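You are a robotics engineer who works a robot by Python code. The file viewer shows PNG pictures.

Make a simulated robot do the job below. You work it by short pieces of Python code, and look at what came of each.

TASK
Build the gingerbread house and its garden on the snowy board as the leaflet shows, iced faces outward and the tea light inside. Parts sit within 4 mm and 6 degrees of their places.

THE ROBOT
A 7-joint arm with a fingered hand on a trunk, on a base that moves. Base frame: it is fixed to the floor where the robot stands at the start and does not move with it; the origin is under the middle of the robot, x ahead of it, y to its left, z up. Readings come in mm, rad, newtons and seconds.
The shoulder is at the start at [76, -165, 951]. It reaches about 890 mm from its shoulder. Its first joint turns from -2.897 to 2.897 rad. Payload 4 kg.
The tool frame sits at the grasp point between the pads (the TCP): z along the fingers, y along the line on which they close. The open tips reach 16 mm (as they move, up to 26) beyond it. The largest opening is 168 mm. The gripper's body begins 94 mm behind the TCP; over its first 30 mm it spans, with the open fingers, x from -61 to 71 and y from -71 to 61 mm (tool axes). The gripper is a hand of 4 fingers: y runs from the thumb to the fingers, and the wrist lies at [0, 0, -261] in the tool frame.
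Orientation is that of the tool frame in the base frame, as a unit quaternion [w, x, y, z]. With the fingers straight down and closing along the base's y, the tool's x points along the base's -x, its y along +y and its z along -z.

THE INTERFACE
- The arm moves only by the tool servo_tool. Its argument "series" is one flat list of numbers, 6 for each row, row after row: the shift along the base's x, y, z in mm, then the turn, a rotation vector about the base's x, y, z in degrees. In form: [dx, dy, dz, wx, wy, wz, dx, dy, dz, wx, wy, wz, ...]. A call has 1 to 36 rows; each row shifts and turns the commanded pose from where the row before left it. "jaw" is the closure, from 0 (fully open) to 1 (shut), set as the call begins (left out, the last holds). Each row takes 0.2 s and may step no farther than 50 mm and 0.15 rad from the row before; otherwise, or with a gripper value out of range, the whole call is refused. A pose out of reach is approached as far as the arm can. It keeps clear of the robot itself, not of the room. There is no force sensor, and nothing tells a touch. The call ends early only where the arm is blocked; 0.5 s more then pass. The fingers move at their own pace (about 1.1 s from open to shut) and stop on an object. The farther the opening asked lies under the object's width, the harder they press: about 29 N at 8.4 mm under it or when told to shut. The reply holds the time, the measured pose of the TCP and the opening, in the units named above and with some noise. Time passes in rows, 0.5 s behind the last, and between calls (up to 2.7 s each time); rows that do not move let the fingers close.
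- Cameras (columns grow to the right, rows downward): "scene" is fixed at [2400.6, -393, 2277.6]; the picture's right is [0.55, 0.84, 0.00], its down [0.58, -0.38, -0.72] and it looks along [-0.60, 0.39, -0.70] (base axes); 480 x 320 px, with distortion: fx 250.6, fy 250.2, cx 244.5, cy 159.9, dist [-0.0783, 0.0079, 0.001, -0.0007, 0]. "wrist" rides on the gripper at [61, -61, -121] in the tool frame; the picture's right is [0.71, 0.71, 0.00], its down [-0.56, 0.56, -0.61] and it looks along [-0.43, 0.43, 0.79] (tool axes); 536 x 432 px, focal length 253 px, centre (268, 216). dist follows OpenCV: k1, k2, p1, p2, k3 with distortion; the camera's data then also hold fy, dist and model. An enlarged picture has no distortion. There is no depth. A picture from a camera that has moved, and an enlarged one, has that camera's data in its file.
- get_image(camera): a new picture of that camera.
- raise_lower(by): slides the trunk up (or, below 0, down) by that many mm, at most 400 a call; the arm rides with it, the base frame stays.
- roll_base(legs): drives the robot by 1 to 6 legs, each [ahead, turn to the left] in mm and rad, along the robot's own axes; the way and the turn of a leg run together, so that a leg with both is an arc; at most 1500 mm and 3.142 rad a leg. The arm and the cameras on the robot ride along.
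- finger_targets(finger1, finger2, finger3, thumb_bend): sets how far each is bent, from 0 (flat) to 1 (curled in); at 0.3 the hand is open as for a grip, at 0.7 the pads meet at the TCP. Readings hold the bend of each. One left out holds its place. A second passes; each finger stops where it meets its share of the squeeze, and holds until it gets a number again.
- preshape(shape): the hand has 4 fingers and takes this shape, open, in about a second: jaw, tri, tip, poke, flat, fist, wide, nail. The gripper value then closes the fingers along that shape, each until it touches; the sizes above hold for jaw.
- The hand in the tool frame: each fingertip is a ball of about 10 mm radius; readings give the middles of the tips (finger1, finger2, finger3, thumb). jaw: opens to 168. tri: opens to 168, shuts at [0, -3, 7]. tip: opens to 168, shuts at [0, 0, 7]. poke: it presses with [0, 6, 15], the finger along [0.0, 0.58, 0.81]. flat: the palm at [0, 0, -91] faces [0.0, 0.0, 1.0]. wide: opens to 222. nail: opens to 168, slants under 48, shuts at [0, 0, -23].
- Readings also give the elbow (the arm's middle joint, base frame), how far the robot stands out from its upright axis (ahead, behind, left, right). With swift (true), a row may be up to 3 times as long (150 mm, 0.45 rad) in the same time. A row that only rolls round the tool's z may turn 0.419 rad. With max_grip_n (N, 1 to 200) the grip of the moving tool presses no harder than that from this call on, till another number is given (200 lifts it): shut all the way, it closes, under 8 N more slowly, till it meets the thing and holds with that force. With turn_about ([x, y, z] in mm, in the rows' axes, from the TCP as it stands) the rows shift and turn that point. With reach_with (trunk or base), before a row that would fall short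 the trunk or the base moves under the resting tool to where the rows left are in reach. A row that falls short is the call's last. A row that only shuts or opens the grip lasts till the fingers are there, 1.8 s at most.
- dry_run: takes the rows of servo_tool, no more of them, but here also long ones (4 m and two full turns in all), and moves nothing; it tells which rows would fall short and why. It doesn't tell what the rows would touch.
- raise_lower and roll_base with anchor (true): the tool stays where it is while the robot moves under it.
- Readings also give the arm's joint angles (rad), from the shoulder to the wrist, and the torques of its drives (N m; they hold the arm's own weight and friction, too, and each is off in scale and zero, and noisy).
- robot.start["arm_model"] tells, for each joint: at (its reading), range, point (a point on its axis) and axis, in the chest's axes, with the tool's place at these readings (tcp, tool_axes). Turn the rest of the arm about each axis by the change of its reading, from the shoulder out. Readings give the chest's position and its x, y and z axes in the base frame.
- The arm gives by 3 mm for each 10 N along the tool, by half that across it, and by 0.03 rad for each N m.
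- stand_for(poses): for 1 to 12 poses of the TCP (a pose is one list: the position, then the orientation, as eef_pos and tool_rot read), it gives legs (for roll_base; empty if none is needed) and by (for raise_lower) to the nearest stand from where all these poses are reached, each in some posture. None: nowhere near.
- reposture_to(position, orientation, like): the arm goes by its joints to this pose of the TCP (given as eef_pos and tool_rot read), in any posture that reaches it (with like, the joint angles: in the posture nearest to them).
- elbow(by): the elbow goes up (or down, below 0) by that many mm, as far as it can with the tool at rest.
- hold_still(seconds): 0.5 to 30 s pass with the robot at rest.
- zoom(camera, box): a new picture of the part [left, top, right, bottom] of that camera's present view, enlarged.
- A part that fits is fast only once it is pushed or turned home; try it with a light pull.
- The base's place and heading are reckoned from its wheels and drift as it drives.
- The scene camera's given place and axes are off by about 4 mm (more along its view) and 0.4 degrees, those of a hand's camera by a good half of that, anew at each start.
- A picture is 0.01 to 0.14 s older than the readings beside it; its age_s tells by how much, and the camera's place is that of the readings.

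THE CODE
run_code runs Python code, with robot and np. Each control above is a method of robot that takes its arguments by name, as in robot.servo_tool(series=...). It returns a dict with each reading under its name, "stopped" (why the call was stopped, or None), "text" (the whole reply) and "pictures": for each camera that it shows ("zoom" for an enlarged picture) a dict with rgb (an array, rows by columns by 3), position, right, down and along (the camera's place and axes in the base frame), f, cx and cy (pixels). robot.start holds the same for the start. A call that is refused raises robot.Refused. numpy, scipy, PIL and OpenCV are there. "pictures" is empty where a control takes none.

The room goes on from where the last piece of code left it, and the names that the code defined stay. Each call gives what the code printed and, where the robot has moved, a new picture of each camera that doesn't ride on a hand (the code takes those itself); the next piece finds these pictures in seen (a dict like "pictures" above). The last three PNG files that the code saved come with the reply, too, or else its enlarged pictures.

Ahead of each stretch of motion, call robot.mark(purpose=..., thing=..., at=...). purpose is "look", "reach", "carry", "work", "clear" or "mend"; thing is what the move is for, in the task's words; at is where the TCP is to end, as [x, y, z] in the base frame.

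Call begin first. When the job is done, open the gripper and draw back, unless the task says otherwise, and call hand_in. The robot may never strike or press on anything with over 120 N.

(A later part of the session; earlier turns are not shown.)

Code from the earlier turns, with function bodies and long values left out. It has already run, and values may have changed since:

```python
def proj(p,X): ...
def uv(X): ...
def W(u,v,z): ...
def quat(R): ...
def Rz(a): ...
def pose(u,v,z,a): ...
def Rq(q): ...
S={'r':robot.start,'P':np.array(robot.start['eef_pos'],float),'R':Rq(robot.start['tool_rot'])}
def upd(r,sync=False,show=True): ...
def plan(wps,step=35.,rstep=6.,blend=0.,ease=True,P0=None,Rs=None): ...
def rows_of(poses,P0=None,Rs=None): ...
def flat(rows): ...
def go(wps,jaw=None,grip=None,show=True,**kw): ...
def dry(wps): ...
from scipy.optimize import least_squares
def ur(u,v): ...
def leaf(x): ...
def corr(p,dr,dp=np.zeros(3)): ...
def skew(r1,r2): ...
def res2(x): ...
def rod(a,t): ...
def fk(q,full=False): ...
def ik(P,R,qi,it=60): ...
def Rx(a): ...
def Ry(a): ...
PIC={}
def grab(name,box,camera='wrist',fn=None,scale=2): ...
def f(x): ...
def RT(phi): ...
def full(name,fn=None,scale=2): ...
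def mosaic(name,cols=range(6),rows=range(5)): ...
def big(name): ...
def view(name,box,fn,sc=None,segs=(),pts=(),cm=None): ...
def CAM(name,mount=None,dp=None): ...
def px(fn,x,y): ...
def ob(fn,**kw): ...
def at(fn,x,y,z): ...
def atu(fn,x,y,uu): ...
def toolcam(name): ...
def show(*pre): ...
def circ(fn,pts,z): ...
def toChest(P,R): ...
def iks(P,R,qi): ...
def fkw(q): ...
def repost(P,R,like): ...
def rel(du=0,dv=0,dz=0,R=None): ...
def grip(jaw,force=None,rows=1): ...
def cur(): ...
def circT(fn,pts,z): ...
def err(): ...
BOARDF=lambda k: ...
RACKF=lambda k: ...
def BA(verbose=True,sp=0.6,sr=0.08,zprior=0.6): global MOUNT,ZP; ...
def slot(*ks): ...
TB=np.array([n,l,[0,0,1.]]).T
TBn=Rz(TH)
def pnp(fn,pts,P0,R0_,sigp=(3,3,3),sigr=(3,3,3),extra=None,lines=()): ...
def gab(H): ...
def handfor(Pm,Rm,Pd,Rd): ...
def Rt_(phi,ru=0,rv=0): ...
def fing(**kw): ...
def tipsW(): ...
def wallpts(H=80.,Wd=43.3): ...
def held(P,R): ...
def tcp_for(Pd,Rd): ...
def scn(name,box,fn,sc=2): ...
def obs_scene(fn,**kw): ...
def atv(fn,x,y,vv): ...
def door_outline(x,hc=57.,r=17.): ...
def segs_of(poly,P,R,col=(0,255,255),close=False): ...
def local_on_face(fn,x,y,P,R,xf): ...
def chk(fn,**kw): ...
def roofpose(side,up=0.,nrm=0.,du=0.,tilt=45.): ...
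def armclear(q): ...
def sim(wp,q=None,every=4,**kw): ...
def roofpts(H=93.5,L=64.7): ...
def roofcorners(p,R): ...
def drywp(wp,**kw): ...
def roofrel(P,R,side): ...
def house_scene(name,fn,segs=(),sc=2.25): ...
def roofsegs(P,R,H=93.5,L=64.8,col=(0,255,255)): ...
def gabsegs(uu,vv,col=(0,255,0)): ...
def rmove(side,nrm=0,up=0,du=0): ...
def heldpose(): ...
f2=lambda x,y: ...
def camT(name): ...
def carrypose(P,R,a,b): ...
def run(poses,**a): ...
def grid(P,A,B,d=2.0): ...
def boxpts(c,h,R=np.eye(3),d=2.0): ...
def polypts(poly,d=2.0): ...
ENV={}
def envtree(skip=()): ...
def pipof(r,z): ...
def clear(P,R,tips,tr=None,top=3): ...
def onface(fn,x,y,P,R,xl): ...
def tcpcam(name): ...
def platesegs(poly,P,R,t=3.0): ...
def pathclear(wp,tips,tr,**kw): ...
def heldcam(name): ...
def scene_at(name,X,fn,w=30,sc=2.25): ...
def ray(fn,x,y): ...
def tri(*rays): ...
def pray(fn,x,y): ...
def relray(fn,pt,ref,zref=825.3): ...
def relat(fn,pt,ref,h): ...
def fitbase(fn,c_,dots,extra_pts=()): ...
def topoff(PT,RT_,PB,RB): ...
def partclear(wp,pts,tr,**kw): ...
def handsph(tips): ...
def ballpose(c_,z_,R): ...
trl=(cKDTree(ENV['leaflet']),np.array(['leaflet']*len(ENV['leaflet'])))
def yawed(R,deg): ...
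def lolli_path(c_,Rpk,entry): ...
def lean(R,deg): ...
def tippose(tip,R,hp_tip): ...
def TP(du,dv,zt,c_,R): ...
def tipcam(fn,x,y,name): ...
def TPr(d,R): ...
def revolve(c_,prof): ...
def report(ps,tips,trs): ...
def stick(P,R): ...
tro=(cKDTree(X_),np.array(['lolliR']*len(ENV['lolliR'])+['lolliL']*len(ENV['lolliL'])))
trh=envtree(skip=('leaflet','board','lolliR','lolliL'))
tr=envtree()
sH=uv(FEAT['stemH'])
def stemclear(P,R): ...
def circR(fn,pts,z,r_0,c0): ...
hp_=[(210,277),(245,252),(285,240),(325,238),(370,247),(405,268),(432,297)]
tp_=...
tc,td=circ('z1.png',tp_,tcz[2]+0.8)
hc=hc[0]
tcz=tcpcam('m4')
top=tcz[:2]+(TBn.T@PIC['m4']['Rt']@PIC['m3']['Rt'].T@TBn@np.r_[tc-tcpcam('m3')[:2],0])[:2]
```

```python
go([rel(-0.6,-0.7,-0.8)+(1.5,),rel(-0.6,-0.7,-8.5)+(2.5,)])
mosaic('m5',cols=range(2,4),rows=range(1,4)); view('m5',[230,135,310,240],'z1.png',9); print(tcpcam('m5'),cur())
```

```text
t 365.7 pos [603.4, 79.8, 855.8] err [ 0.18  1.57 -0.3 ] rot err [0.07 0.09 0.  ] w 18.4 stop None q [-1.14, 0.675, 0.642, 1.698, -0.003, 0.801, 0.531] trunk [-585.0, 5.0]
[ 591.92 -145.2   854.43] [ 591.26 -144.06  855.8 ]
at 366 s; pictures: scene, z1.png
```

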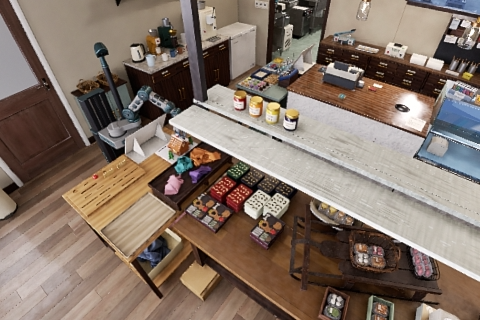

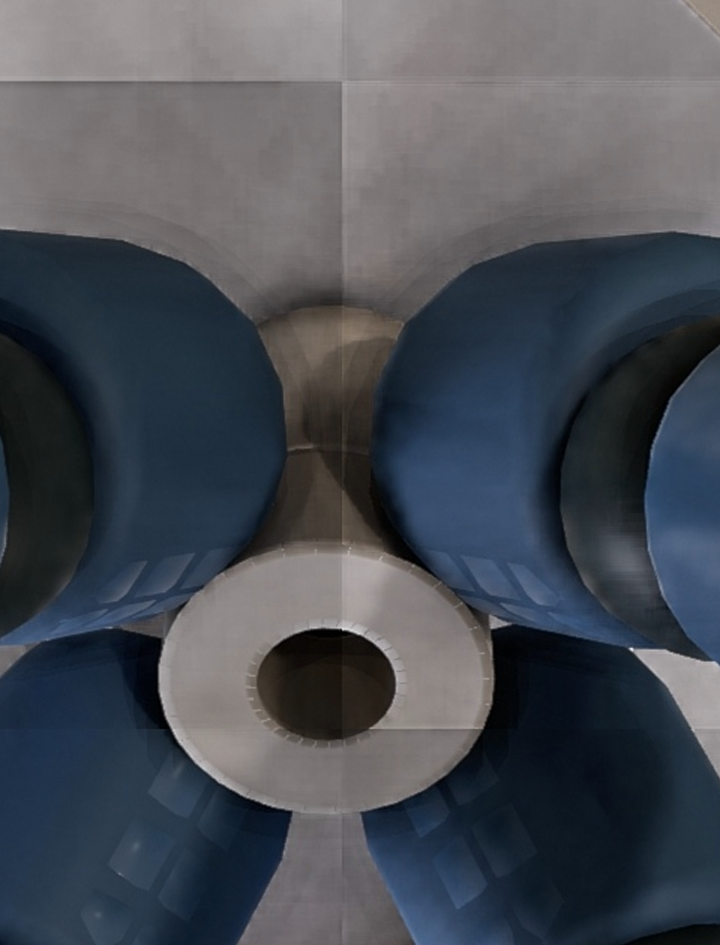

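```python
go([rel(0.1,0,-8.7)],step=3)
mosaic('m6',cols=range(2,4),rows=range(1,4)); view('m6',[230,135,310,240],'z1.png',9); print(tcpcam('m6'),cur())
print(clear(cur(),S['R'],[(26,6)]*4,tr,4))
robot.mark(purpose='clear',thing='mushroom stem',at=(S['P']+[0,0,60]).round().tolist())
grip(1-32/168)
mosaic('m7',cols=range(2,4),rows=range(1,4)); view('m7',[230,135,310,240],'z2.png',9); print(tcpcam('m7'),cur())
```

```text
t 367.3 pos [603.6, 80.9, 847.9] err [0.28 2.64 0.5 ] rot err [0.07 0.09 0.  ] w 18.4 stop None q [-1.136, 0.67, 0.665, 1.695, -0.003, 0.784, 0.532] trunk [-585.0, 5.0]
[ 592.02 -143.3   845.43] [ 591.84 -143.1   847.9 ]
[(np.float64(6.6), 'f4 dist 0.0', 'board'), (np.float64(6.6), 'f1 dist 0.0', 'board'), (np.float64(6.6), 'f2 dist 0.0', 'board'), (np.float64(6.7), 'f3 dist 0.0', 'board')]
t 368.3 pos [603.3, 81.2, 847.7] err [-0.02  2.94  0.3 ] rot err [0.07 0.09 0.07] w 33.1 stop None q [-1.138, 0.67, 0.665, 1.695, -0.003, 0.784, 0.532] trunk [-585.0, 5.0]
   tips [[24.8, -0.2, 5.9], [0.3, 26.2, 5.8], [-24.8, 0.2, 5.7], [0.1, -24.9, 6.4]] [0.63, 0.62, 0.63, 0.62]
[ 591.98 -142.98  845.33] [ 591.67 -142.72  847.7 ]
at 368 s; pictures: scene, z1.png, z2.png
```

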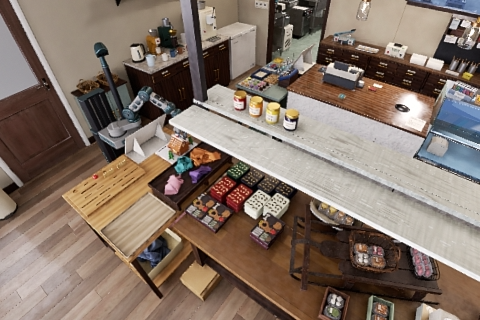

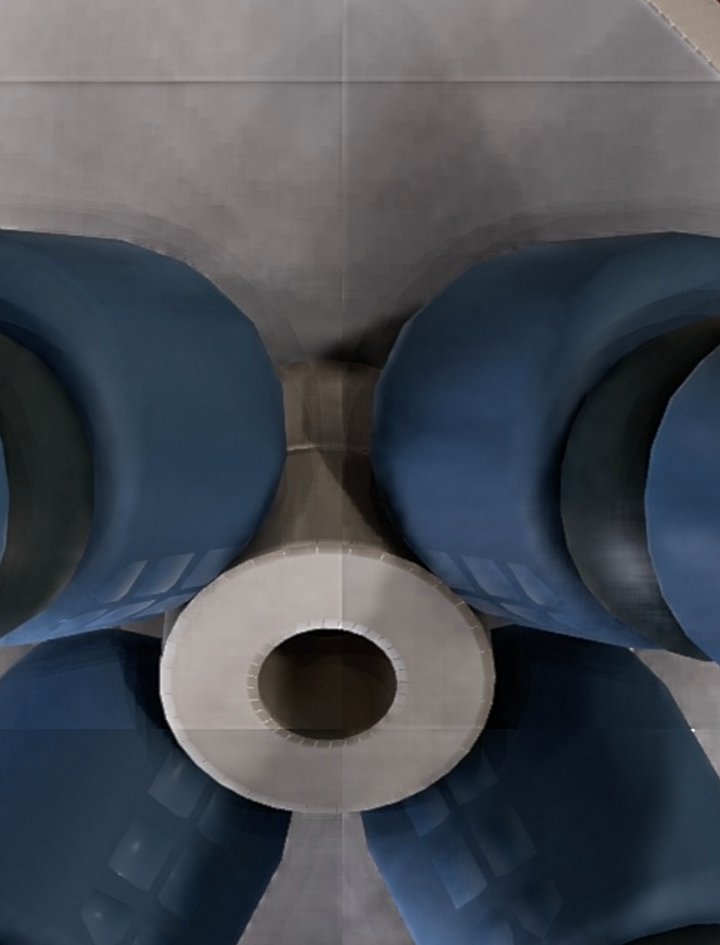

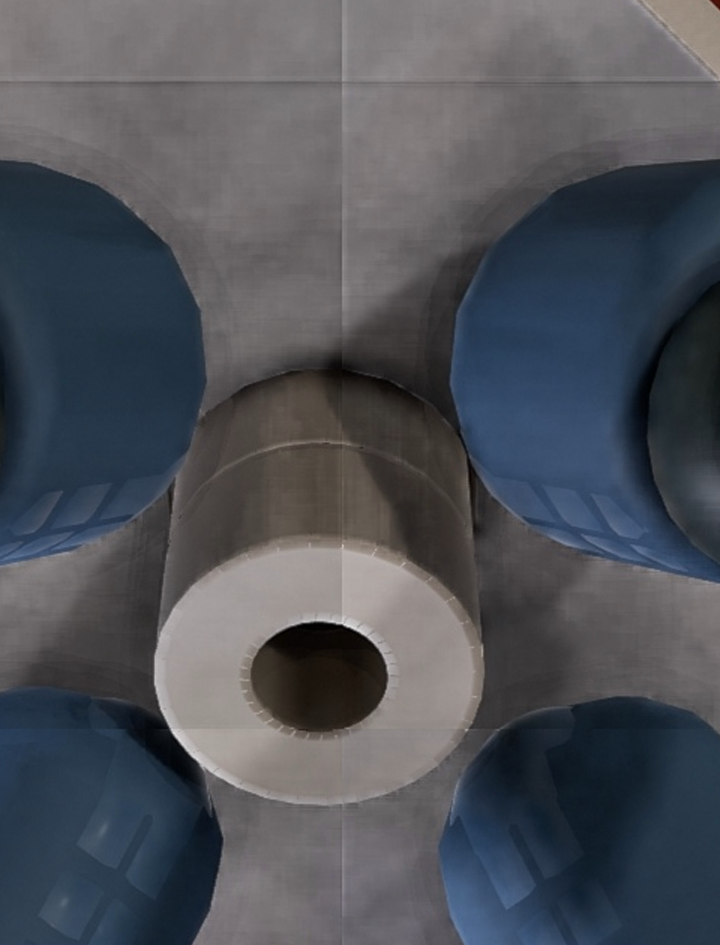

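```python
for z_ in (844,845,846): print(z_,circ('z2.png',[(154,675),(168,615),(212,563),(272,540),(322,534),(380,543),(443,578),(478,628),(485,675),(466,737),(402,787),(322,805),(243,788),(178,740)],z_))
print('hole',circR('z2.png',[(205,417),(250,384),(300,369),(340,368),(390,383),(440,412),(460,432)],825.3,11.6,sH))
ENV['stem']=revolve([592,-144.3],[(11.2,825),(11.2,845.5),(4.5,845.5)]); 
Pc_=uv(S['P']); Rc_=S['R'].copy(); Pcap=np.array([345.6,-879.5,878.])
wpA=[(TB@(Pc_+[0,1.5,22]),Rc_,11),(TB@(Pc_+[-4,4,70]),Rc_,28),(TB@(Pc_+[-4,2,175]),Rc_)]
wpB=[(W(600,-270,1030),yawed(Rc_,-3),38),(W(610,-520,1020),yawed(Rc_,-30),38),(W(500,-770,975),yawed(Rc_,-62),38),(TB@(Pcap+[25,12,45]),RT(-177)),(TB@Pcap,RT(-180),20)]
pa=plan(wpA+wpB[:1],blend=0.6); pb=plan(wpB[1:],blend=0.6,rstep=8,P0=pa[-1][0],Rs=pa[-1][1]); print(len(pa),len(pb))
print([min(float(clear(uv(p_),R_,[(26,6)]*4,t_,1)[0][0]) for p_,R_ in pa) for t_ in (trh,trl,tro)],[min(float(clear(uv(p_),R_,[(42,6)]*4,t_,1)[0][0]) for p_,R_ in pb) for t_ in (trh,trl,tro)])
robot.mark(purpose='reach',thing='mushroom cap',at=(TB@(Pcap-[0,0,40])).round().tolist())
run(pa)
run(pb,jaw=1-62/168)
mosaic('k0'); view('k0',[0,0,536,360],'z3.png',2); view('k0',[228,120,308,210],'z1.png',11); print(tcpcam('k0'),cur())
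scene_at('s11',[346,-880,835],'z2.png',w=12)
```

```text
844 (array([ 592.4 , -144.56]), np.float64(22.532858072346876))
845 (array([ 591.92, -144.01]), np.float64(22.351075357642383))
846 (array([ 591.44, -143.45]), np.float64(22.169292642906733))
hole (array([ 591.57, -143.28]), np.float64(0.17))
13 24
[13.4, 49.9, 8.7] [35.5, 39.7, 155.6]
t 371.4 pos [658.4, -32.5, 1029.5] err [ 1.46  1.94 -0.5 ] rot err [ 0.11 -0.23  0.14] w 33.0 stop None q [-0.993, 0.789, 0.188, 1.724, 0.0, 1.225, 0.318] trunk [-585.0, 5.0]
t 376.6 pos [639.0, -693.2, 879.3] err [-1.48  1.39  1.3 ] rot err [ 0.02 -0.11  0.33] w 62.9 stop None q [-0.016, 1.536, 0.525, 1.808, -0.002, 0.806, 0.058] trunk [-585.0, 5.0]
[ 344.32 -877.07  876.5 ] [ 344.61 -877.38  879.3 ]
at 377 s; pictures: scene, z3.png, z1.png, z2.png
```

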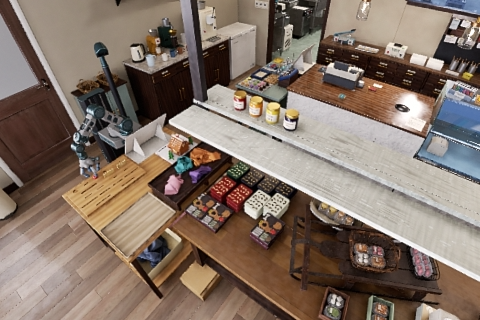

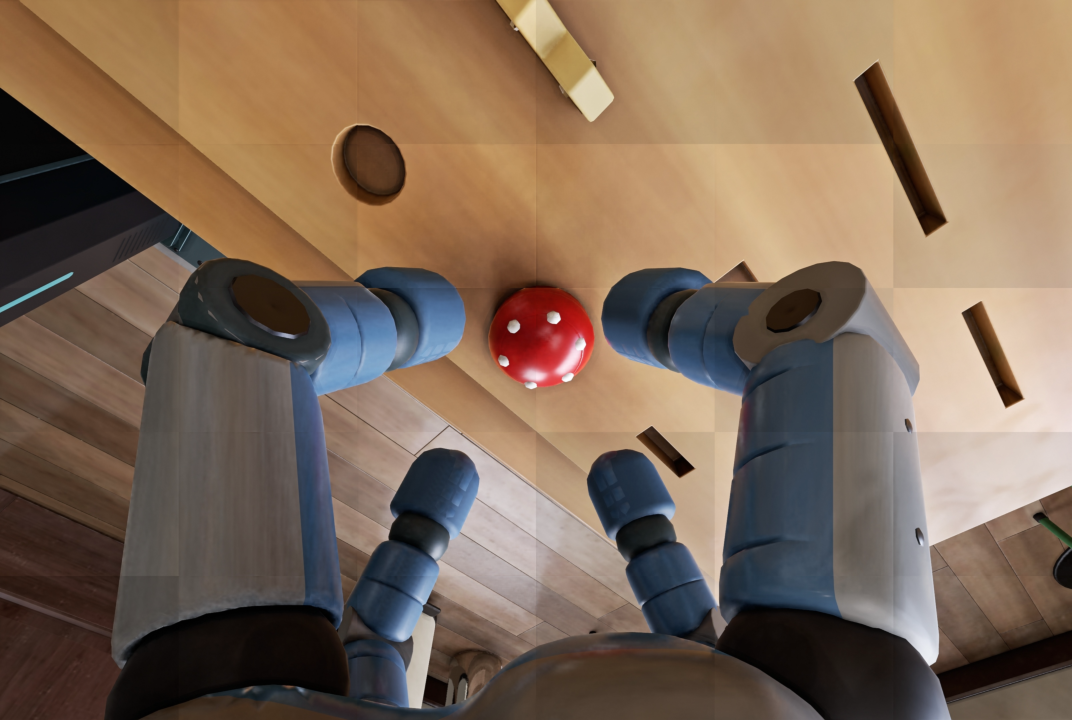

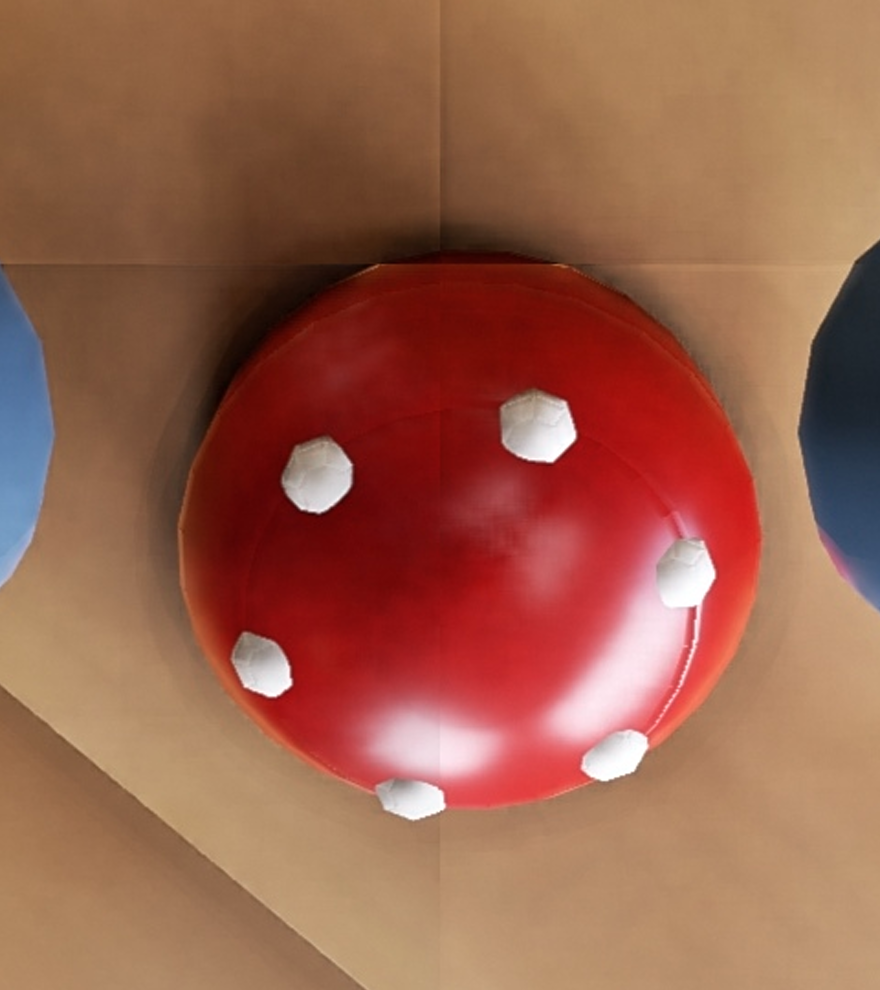

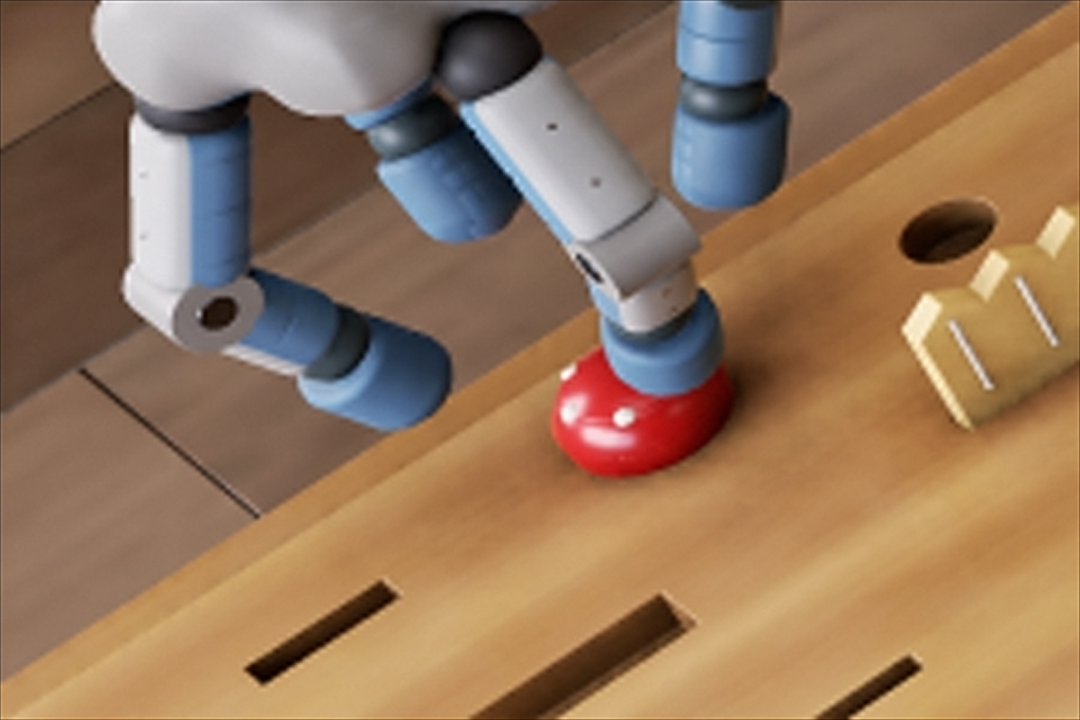

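View /tmp/z1.png

```text
The path /tmp/z1.png does not exist. Please provide a valid path.
```

```python
import inspect
import os
print(os.getcwd())
print(list(PIC.keys())[-30:])
view('k0',[228,120,308,210],'z1.png',sc=11)
view('k0',[0,0,536,432],'z2.png',sc=2)
print(uv(np.array(PIC['k0']['position'])))
```

```text
/workdir/runs/start0
['u2', 'u3', 'u4', 'u5', 'u6', 'p0', 'p1', 'p2', 'p3', 'p4', 'p5', 'p6', 'p7', 'p8', 'p9', 'q1', 'q2', 'q3', 'q4', 'q5', 'q6', 'q7', 'q8', 'm1', 'm2', 'm3', 'm4', 'm5', 'm6', 'm7']
[ 404.72 -815.67  997.6 ]
at 377 s; pictures: z1.png, z2.png
```

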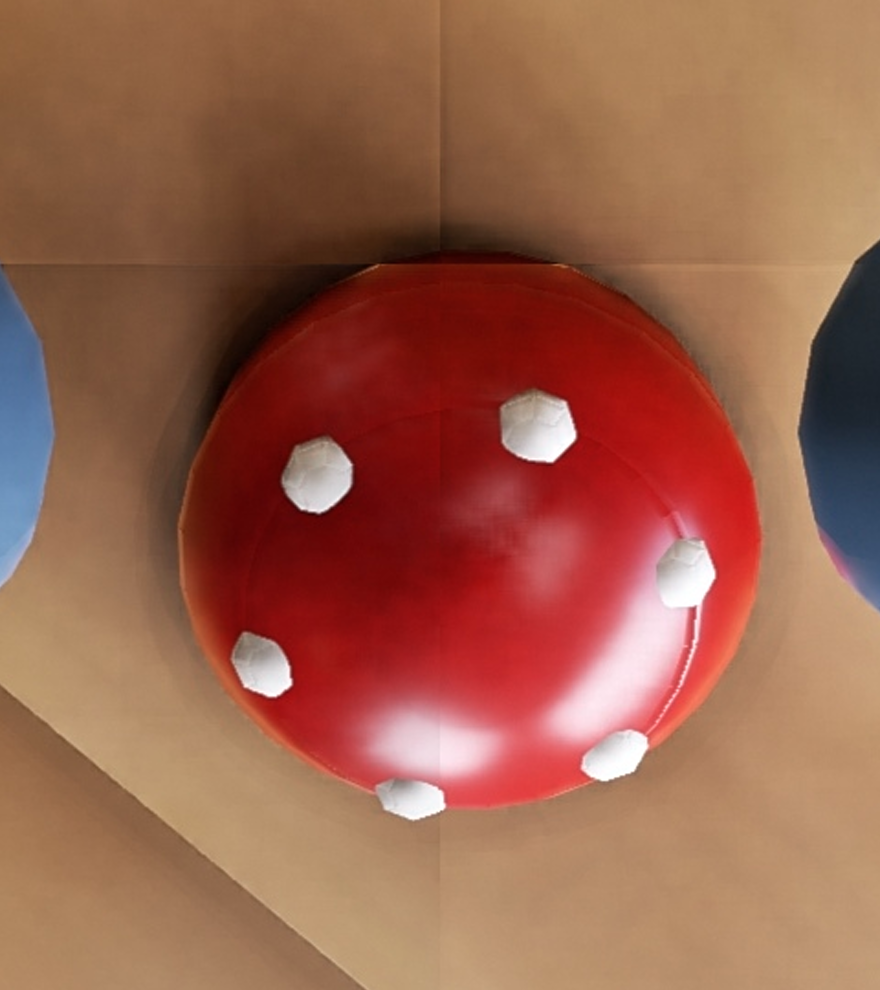

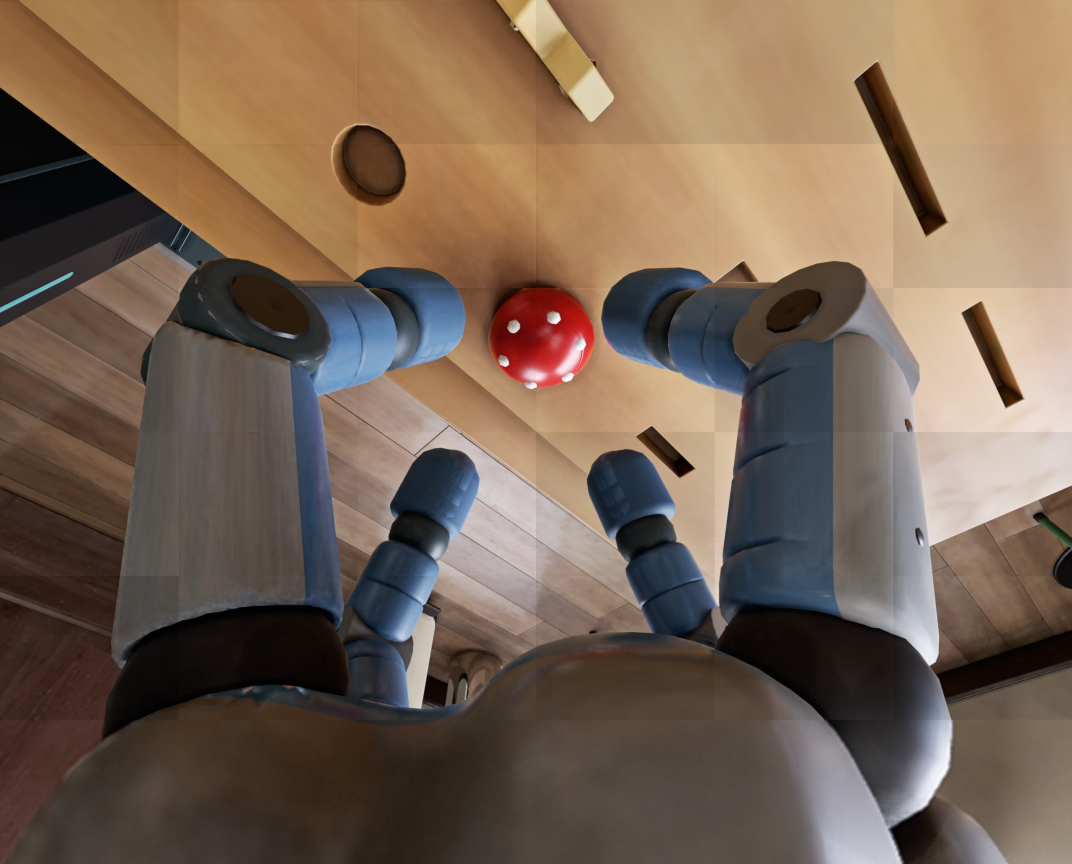

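```python
view('k0',[228,120,308,210],'z1.png',sc=11)
for z in (820.4,823,825,827):
    print(z, 'near',at('z1.png',470,252,z), 'L',at('z1.png',179,535,z),'R',at('z1.png',761,545,z))
print(circ('z1.png',[(470,252),(378,265),(560,265),(290,315),(645,310),(215,415),(720,385)],820.4))
print(circ('z1.png',[(470,282),(350,305),(600,305),(215,430),(720,400),(179,535),(761,545)],824.4))
dots=[(317,475),(538,426),(686,573),(615,755),(411,799),(262,664)]
for z in (833,835,837,839): print(z,circ('z1.png',dots,z))
# which pictures show the cap
X=W(345.3,-879.5,828)
for k in PIC:
    try:
        c=CAM(k); p=proj(c,X); d=X-c['position']
        if 'scene' not in PIC[k] and 0<p[0]<536 and 0<p[1]<432 and d@c['along']>0 and np.linalg.norm(d)<420: print(k,p.round(),round(np.linalg.norm(d)),'elev',round(np.degrees(np.arcsin(-d[2]/np.linalg.norm(d)))))
    except Exception as e: pass
```

```text
820.4 near [ 360.09 -866.26  820.4 ] L [ 330.91 -866.68  820.4 ] R [ 359.87 -896.28  820.4 ]
823 near [ 360.79 -865.5   823.  ] L [ 332.03 -865.91  823.  ] R [ 360.57 -895.08  823.  ]
825 near [ 361.32 -864.92  825.  ] L [ 332.89 -865.33  825.  ] R [ 361.11 -894.16  825.  ]
827 near [ 361.86 -864.33  827.  ] L [ 333.75 -864.74  827.  ] R [ 361.64 -893.25  827.  ]
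(array([ 346.59, -880.39]), np.float64(39.11526421531131))
(array([ 345.83, -881.14]), np.float64(40.53218703859123))
833 (array([ 345.67, -881.09]), np.float64(29.40433943338238))
835 (array([ 346.42, -880.28]), np.float64(29.050691475825047))
837 (array([ 347.17, -879.48]), np.float64(28.697043518354313))
839 (array([ 347.92, -878.67]), np.float64(28.34339556080091))
b0 [100. 121.] 308 elev 54
b1 [ 58. 141.] 261 elev 47
b2 [ 56. 144.] 262 elev 46
c1 [ 18. 214.] 334 elev 34
c2 [ 17. 214.] 333 elev 34
g0 [ 1. 42.] 297 elev 51
k0 [269. 172.] 194 elev 62
k1 [340. 236.] 229 elev 45
k2 [333. 217.] 251 elev 49
k3 [340. 244.] 221 elev 48
k4 [340. 222.] 249 elev 48
p0 [476. 150.] 259 elev 38
p1 [509. 176.] 232 elev 32
p2 [509. 176.] 232 elev 32
m1 [338. 256.] 211 elev 41
m2 [334. 257.] 210 elev 41
at 377 s; pictures: z1.png
```

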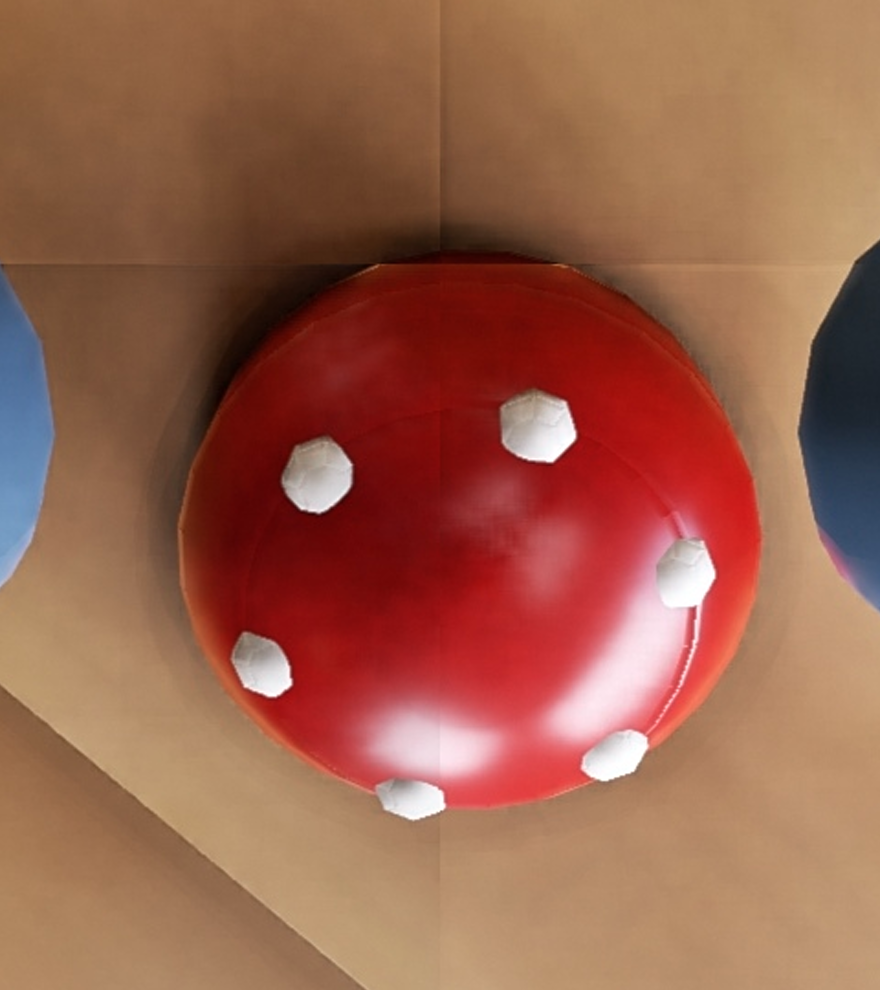

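```python
view('p1',[475,140,536,212],'z2.png',sc=12)
view('m1',[298,216,378,296],'z3.png',sc=11)
view('c1',[0,180,55,248],'z4.png',sc=13)
```

```text
at 377 s; pictures: z2.png, z3.png, z4.png
```

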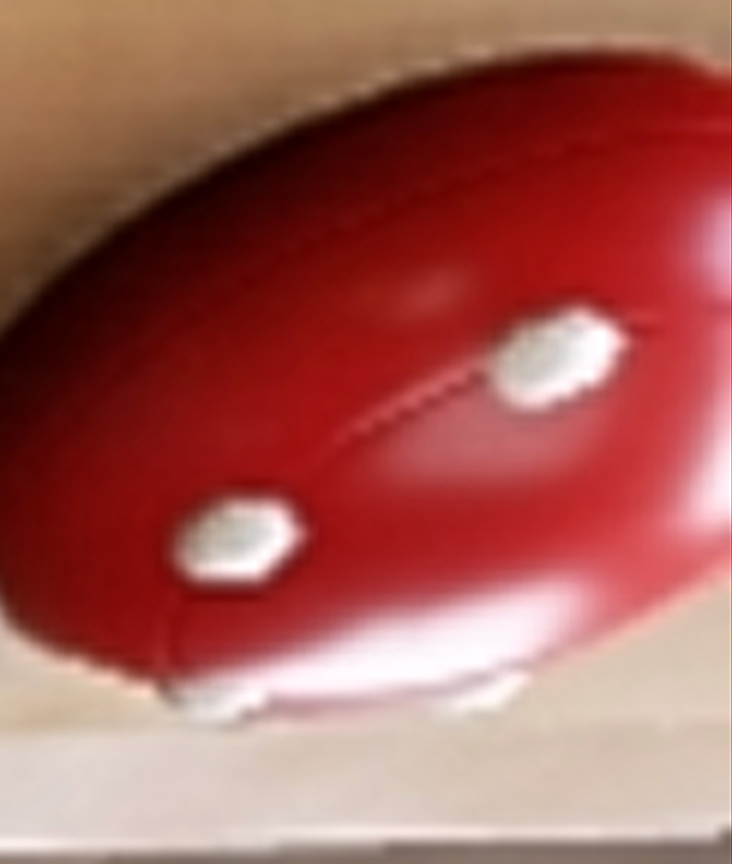

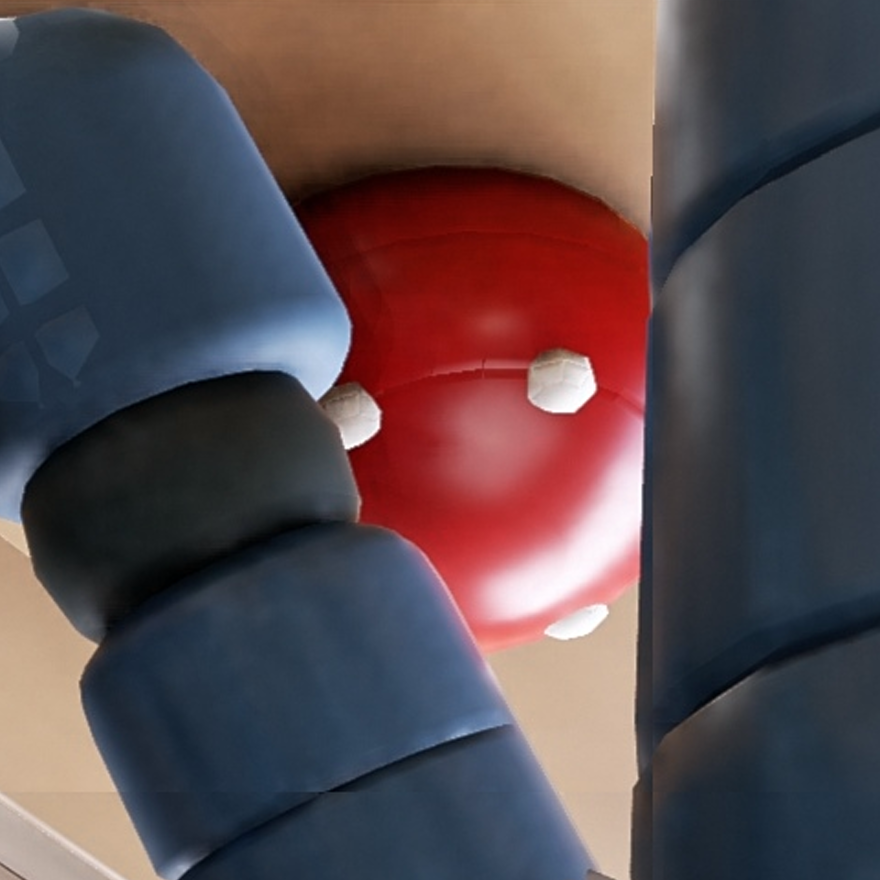

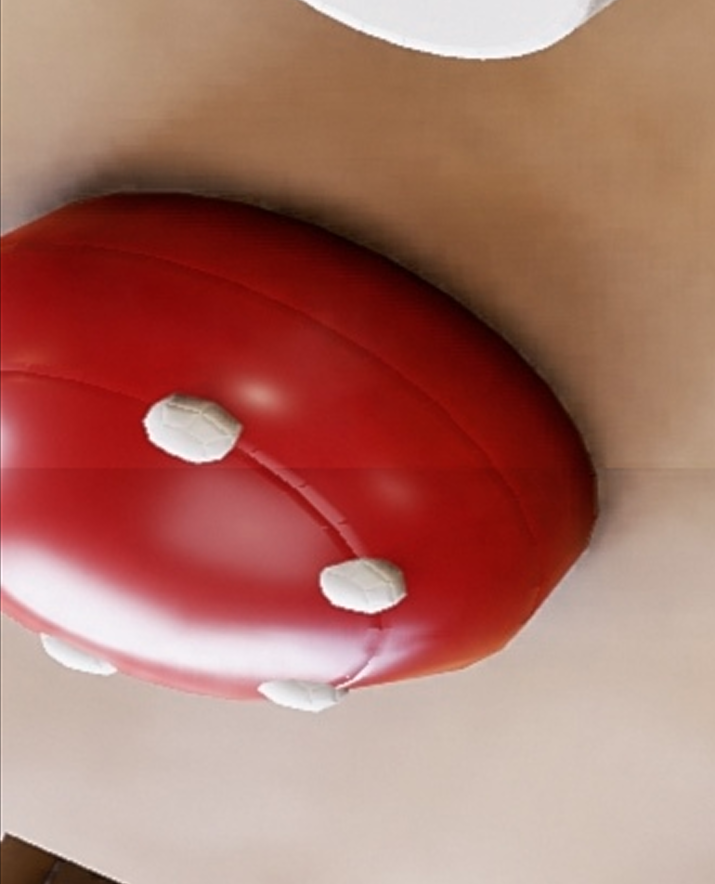

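```python
print(uv(CAM('m1')['position']), uv(CAM('c1')['position']))
from scipy.optimize import least_squares
def prof_fit():
    obs={'z1.png':{'b':[(470,252),(378,265),(560,265),(290,315),(645,310)],'s1':[(470,283),(350,308),(600,305),(179,535),(761,545)],'s2':[(400,415),(470,406),(620,455),(670,505),(700,610),(245,590),(660,720)]},
         'z3.png':{'b':[(470,167),(380,175),(560,182),(620,212)],'s1':[(480,231),(400,241),(590,246),(640,270)],'s2':[(480,366),(400,380),(620,392)]},
         'z4.png':{'b':[(150,192),(270,207),(400,268),(510,345),(575,425)],'s1':[(60,243),(200,272),(320,322),(440,405),(510,480)],'s2':[(10,370),(100,380),(280,475),(340,525),(378,620)]}}
    def res(x):
        c={'z1.png':x[0:2],'z3.png':x[2:4],'z4.png':x[4:6]}; rz={'b':(x[6],820.4),'s1':(x[7],x[8]),'s2':(x[9],x[10])}; out=[]
        for fn in obs:
            for k in obs[fn]:
                for p in obs[fn][k]: out.append(np.linalg.norm(at(fn,*p,rz[k][1])[:2]-c[fn])-rz[k][0])
        return out
    s=least_squares(res,[346,-881,346,-881,346,-881,20,20,826,14,835]); print(s.x.round(2),np.abs(s.fun).max())
prof_fit()
print(tcpcam('k0'),cur(),uv(S['P']))
```

```text
[ 408.67 -734.29  967.55] [ 411.2  -611.26 1016.11]
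[ 347.04 -879.65  345.21 -878.07  345.31 -882.11   18.81   19.86  828.37   15.02  836.28] 0.3684469811341877
[ 344.32 -877.07  876.5 ] [ 344.61 -877.38  879.3 ] [ 345.49 -879.21  878.  ]
at 377 s; pictures: none, as the robot has not moved
```

```python
robot.mark(purpose='reach',thing='mushroom cap',at=list(map(float,W(347,-881.2,838))))
R_=S['R']
go([(W(347.0,-881.2,850),R_,14),(W(347.0,-881.2,838.5),R_,6)],jaw=1-52/168)
mosaic('k5',cols=range(1,5),rows=range(1,5))
view('k5',[178,130,358,300],'z1.png',sc=5.5)
print(tcpcam('k5'),cur(),uv(S['P']),S['r']['fingertips'])
```

```text
t 378.1 pos [642.8, -693.4, 838.3] err [ 0.4   2.26 -0.2 ] rot err [0.   0.   0.33] w 52.0 stop None q [-0.009, 1.52, 0.623, 1.813, 0.0, 0.702, 0.065] trunk [-585.0, 5.0]
[ 347.27 -879.87  837.9 ] [ 348.08 -878.94  838.3 ] [ 346.88 -880.91  838.5 ] [[36.0, 0.0, 7.1], [-0.4, 35.3, 6.0], [-35.3, 0.0, 6.9], [0.0, -35.7, 6.8]]
at 378 s; pictures: scene, z1.png
```

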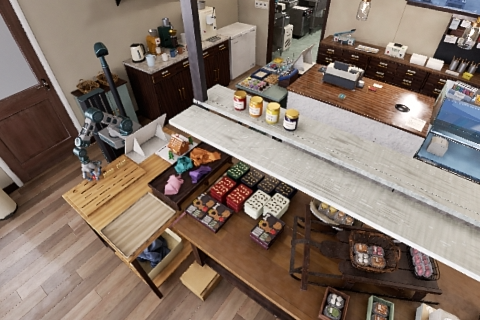

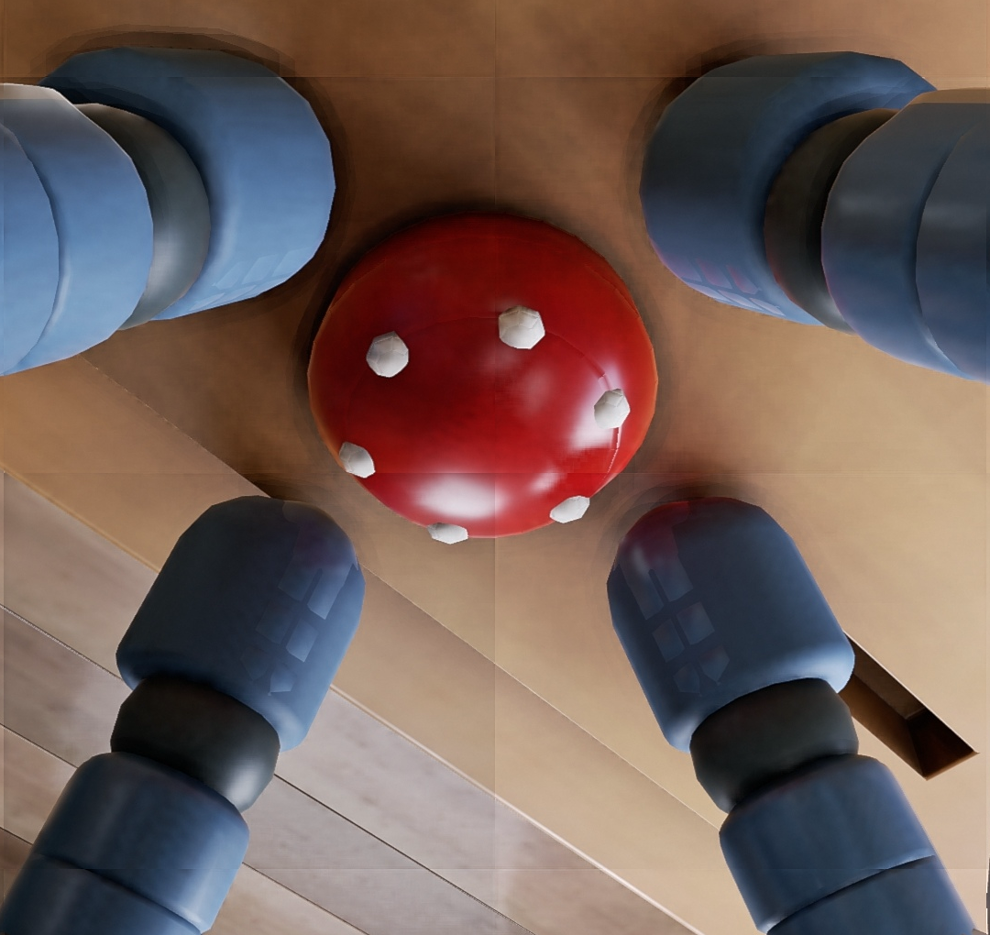

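```python
dots=[(387,354),(521,327),(611,409),(570,508),(448,532),(357,460)]
for z in (835,836,837): print(z,circ('z1.png',dots,z))
print(circ('z1.png',[(309,378),(657,375),(480,243),(370,275),(600,272)],828.4))
print(circ('z1.png',[(480,214),(420,224),(545,224),(375,250),(590,248)],820.4))
view('k0',[228,120,308,210],'z9.png',sc=11)
d0=[(317,475),(538,426),(686,573),(615,755),(411,799),(262,664)]
for a,b in zip(dots,d0): print(tri(pray('z1.png',*a),pray('z9.png',*b)))
os.remove('z9.png')
```

```text
835 (array([ 345.42, -881.13]), np.float64(29.371137687952363))
836 (array([ 345.94, -880.62]), np.float64(29.136814013808827))
837 (array([ 346.46, -880.11]), np.float64(28.90249033963535))
(array([ 346.13, -880.77]), np.float64(40.10116484292353))
(array([ 346.14, -880.63]), np.float64(37.89976351865924))
(array([ 349.27, -863.63,  841.88]), [0.06, 0.06])
(array([ 361.36, -870.61,  842.4 ]), [0.04, 0.04])
(array([ 361.18, -884.31,  842.48]), [0.0, 0.0])
(array([ 348.81, -891.43,  841.84]), [0.06, 0.06])
(array([ 336.8 , -884.41,  841.86]), [0.07, 0.07])
(array([ 337.58, -870.11,  842.69]), [0.11, 0.11])
at 378 s; pictures: none, as the robot has not moved
```

```python
run([rel(-1.0,-0.8,-0.7)])
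grip(1.0,10)
mosaic('k6',cols=range(2,4),rows=range(2,4))
view('k6',[178,130,358,300],'z1.png',sc=5.5)
print(tcpcam('k6'),cur(),uv(S['P']))
```

```text
t 378.6 pos [643.4, -694.9, 839.3] err [1.64 1.87 1.5 ] rot err [0.   0.   0.33] w 52.0 stop None q [-0.007, 1.52, 0.625, 1.813, 0.0, 0.702, 0.063] trunk [-585.0, 5.0]
t 379.9 pos [643.3, -694.5, 839.7] err [1.54 2.27 1.9 ] rot err [0.   0.   0.45] w 34.3 stop None q [-0.007, 1.52, 0.623, 1.813, 0.0, 0.703, 0.063] trunk [-585.0, 5.0]
   tips [[25.5, 0.1, 7.1], [0.6, 26.2, 5.9], [-26.8, 0.1, 6.1], [-0.4, -25.9, 6.1]] [0.62, 0.62, 0.62, 0.62]
[ 346.58 -879.57  838.4 ] [ 348.15 -880.15  839.7 ] [ 345.89 -881.71  837.8 ]
at 380 s; pictures: scene, z1.png
```

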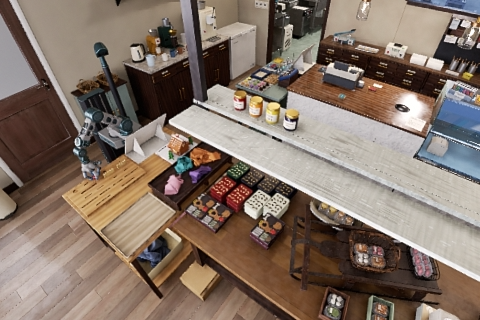

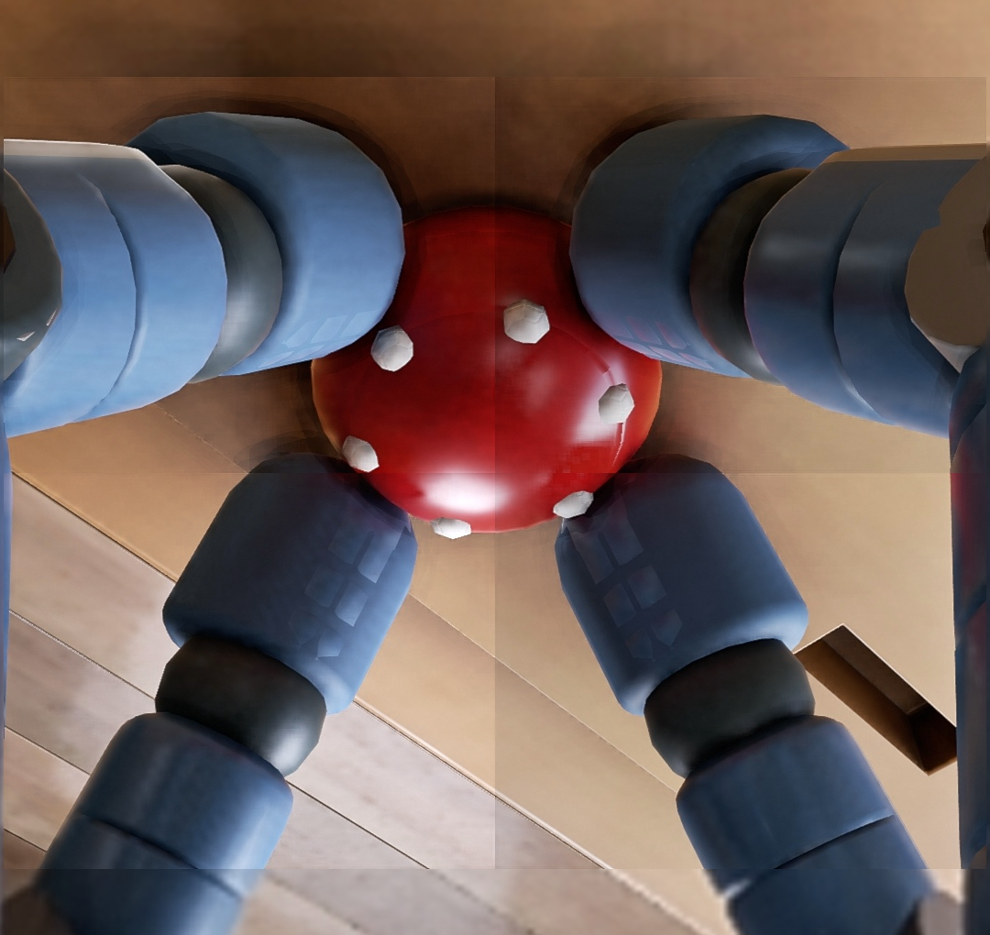

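```python
robot.mark(purpose='carry',thing='mushroom cap',at=list(map(float,W(591.7,-143.6,863))))
go([rel(0,0,16)+(4,),rel(0,0,40)+(10,)])
mosaic('k7',cols=range(1,5),rows=range(0,4))
view('k7',[178,100,358,270],'z1.png',sc=5.5)
print(tcpcam('k7'),cur(),uv(S['P']),S['r']['fingertips'])
```

```text
t 382.1 pos [643.2, -696.3, 877.6] err [ 1.44  0.47 -0.2 ] rot err [-0.11 -0.02  0.33] w 4.2 stop None q [0.0, 1.513, 0.527, 1.808, 0.0, 0.805, 0.063] trunk [-585.0, 5.0]
[ 345.8  -881.28  877.84] [ 347.4  -881.79  877.6 ] [ 345.89 -881.71  877.8 ] [[12.1, 0.0, 7.4], [-0.2, 12.8, 7.0], [-12.3, 0.6, 7.5], [0.0, -12.0, 6.6]]
at 382 s; pictures: scene, z1.png
```

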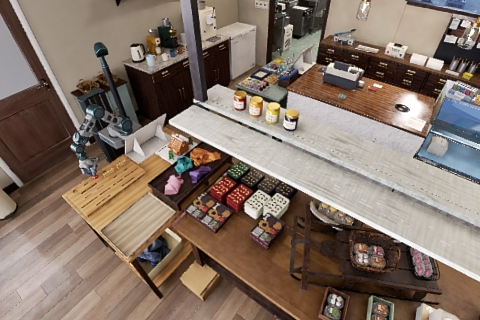

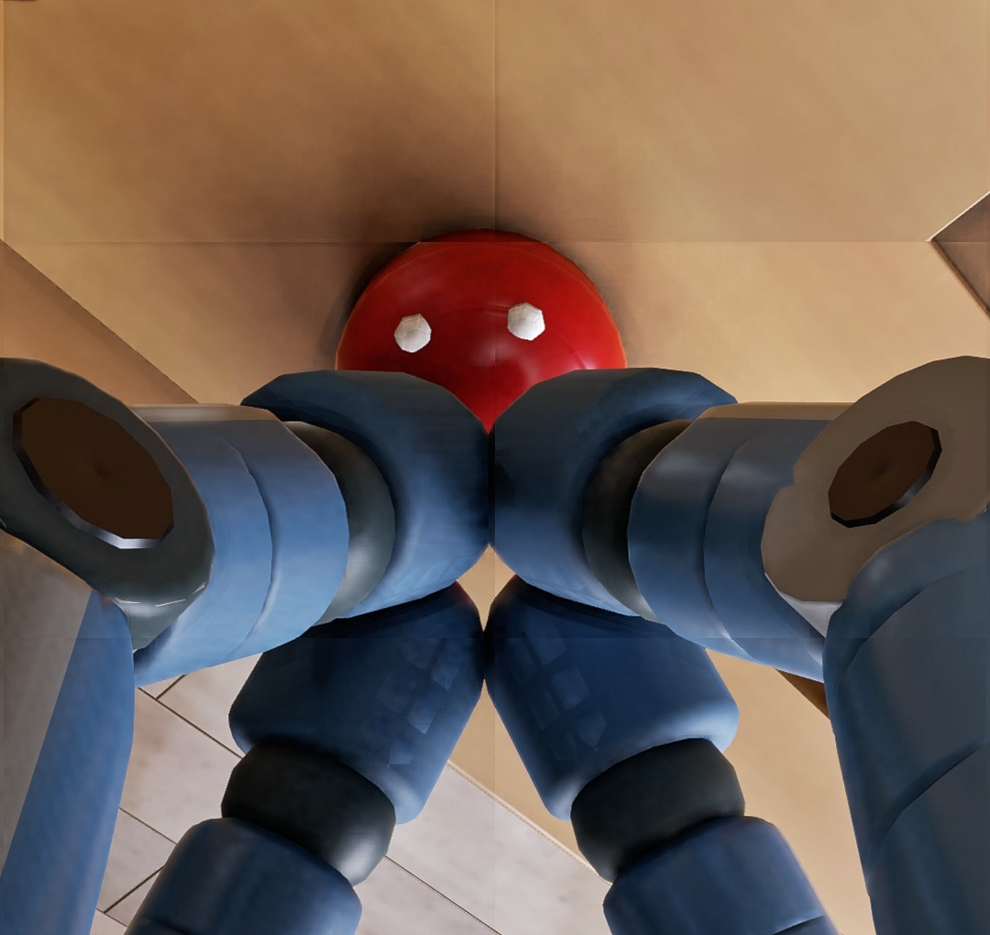

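```python
print(circ('z1.png',[(480,229),(420,240),(545,241),(375,272),(590,275)],820.4))
print(at('z1.png',413,332,836),at('z1.png',526,321,836))
view('k5',[178,130,358,300],'z2.png',sc=5.5); print(at('z2.png',387,354,836),at('z2.png',521,327,836))
def ballsegs(name,X,r_):
    c=CAM(name); d=X-c['position']; D=np.linalg.norm(d); d=d/D; a=np.cross(d,[0,0,1.]); a/=np.linalg.norm(a); b=np.cross(d,a)
    P_=[X+r_*(np.cos(t)*a+np.sin(t)*b) for t in np.linspace(0,2*np.pi,37)]
    return [(P_[i],P_[i+1],(255,255,0)) for i in range(36)]
for nm,fn in (('k5','z2.png'),('k6','z3.png')):
    T0=TB@tcpcam(nm); Rt=PIC[nm]['Rt']; rr=np.mean(np.linalg.norm(PIC[nm]['tips'][:,:2],axis=1)); print(rr)
    tp=[T0+Rt@np.array(t) for t in ([rr,0,6.6],[0,rr,6.6],[-rr,0,6.6],[0,-rr,6.6])]
    sg=sum([ballsegs(nm,X,10) for X in tp],[])
    view(nm,[178,130,358,300],fn,sc=5.5,segs=sg,pts=tp)
os.remove('z1.png')
```

```text
(array([ 344.48, -881.11]), np.float64(40.042292046301604))
[ 347.09 -866.2   836.  ] [ 358.41 -875.24  836.  ]
[ 346.25 -866.02  836.  ] [ 358.71 -873.57  836.  ]
35.575566554051925
26.102585147899774
at 382 s; pictures: z2.png, z3.png
```

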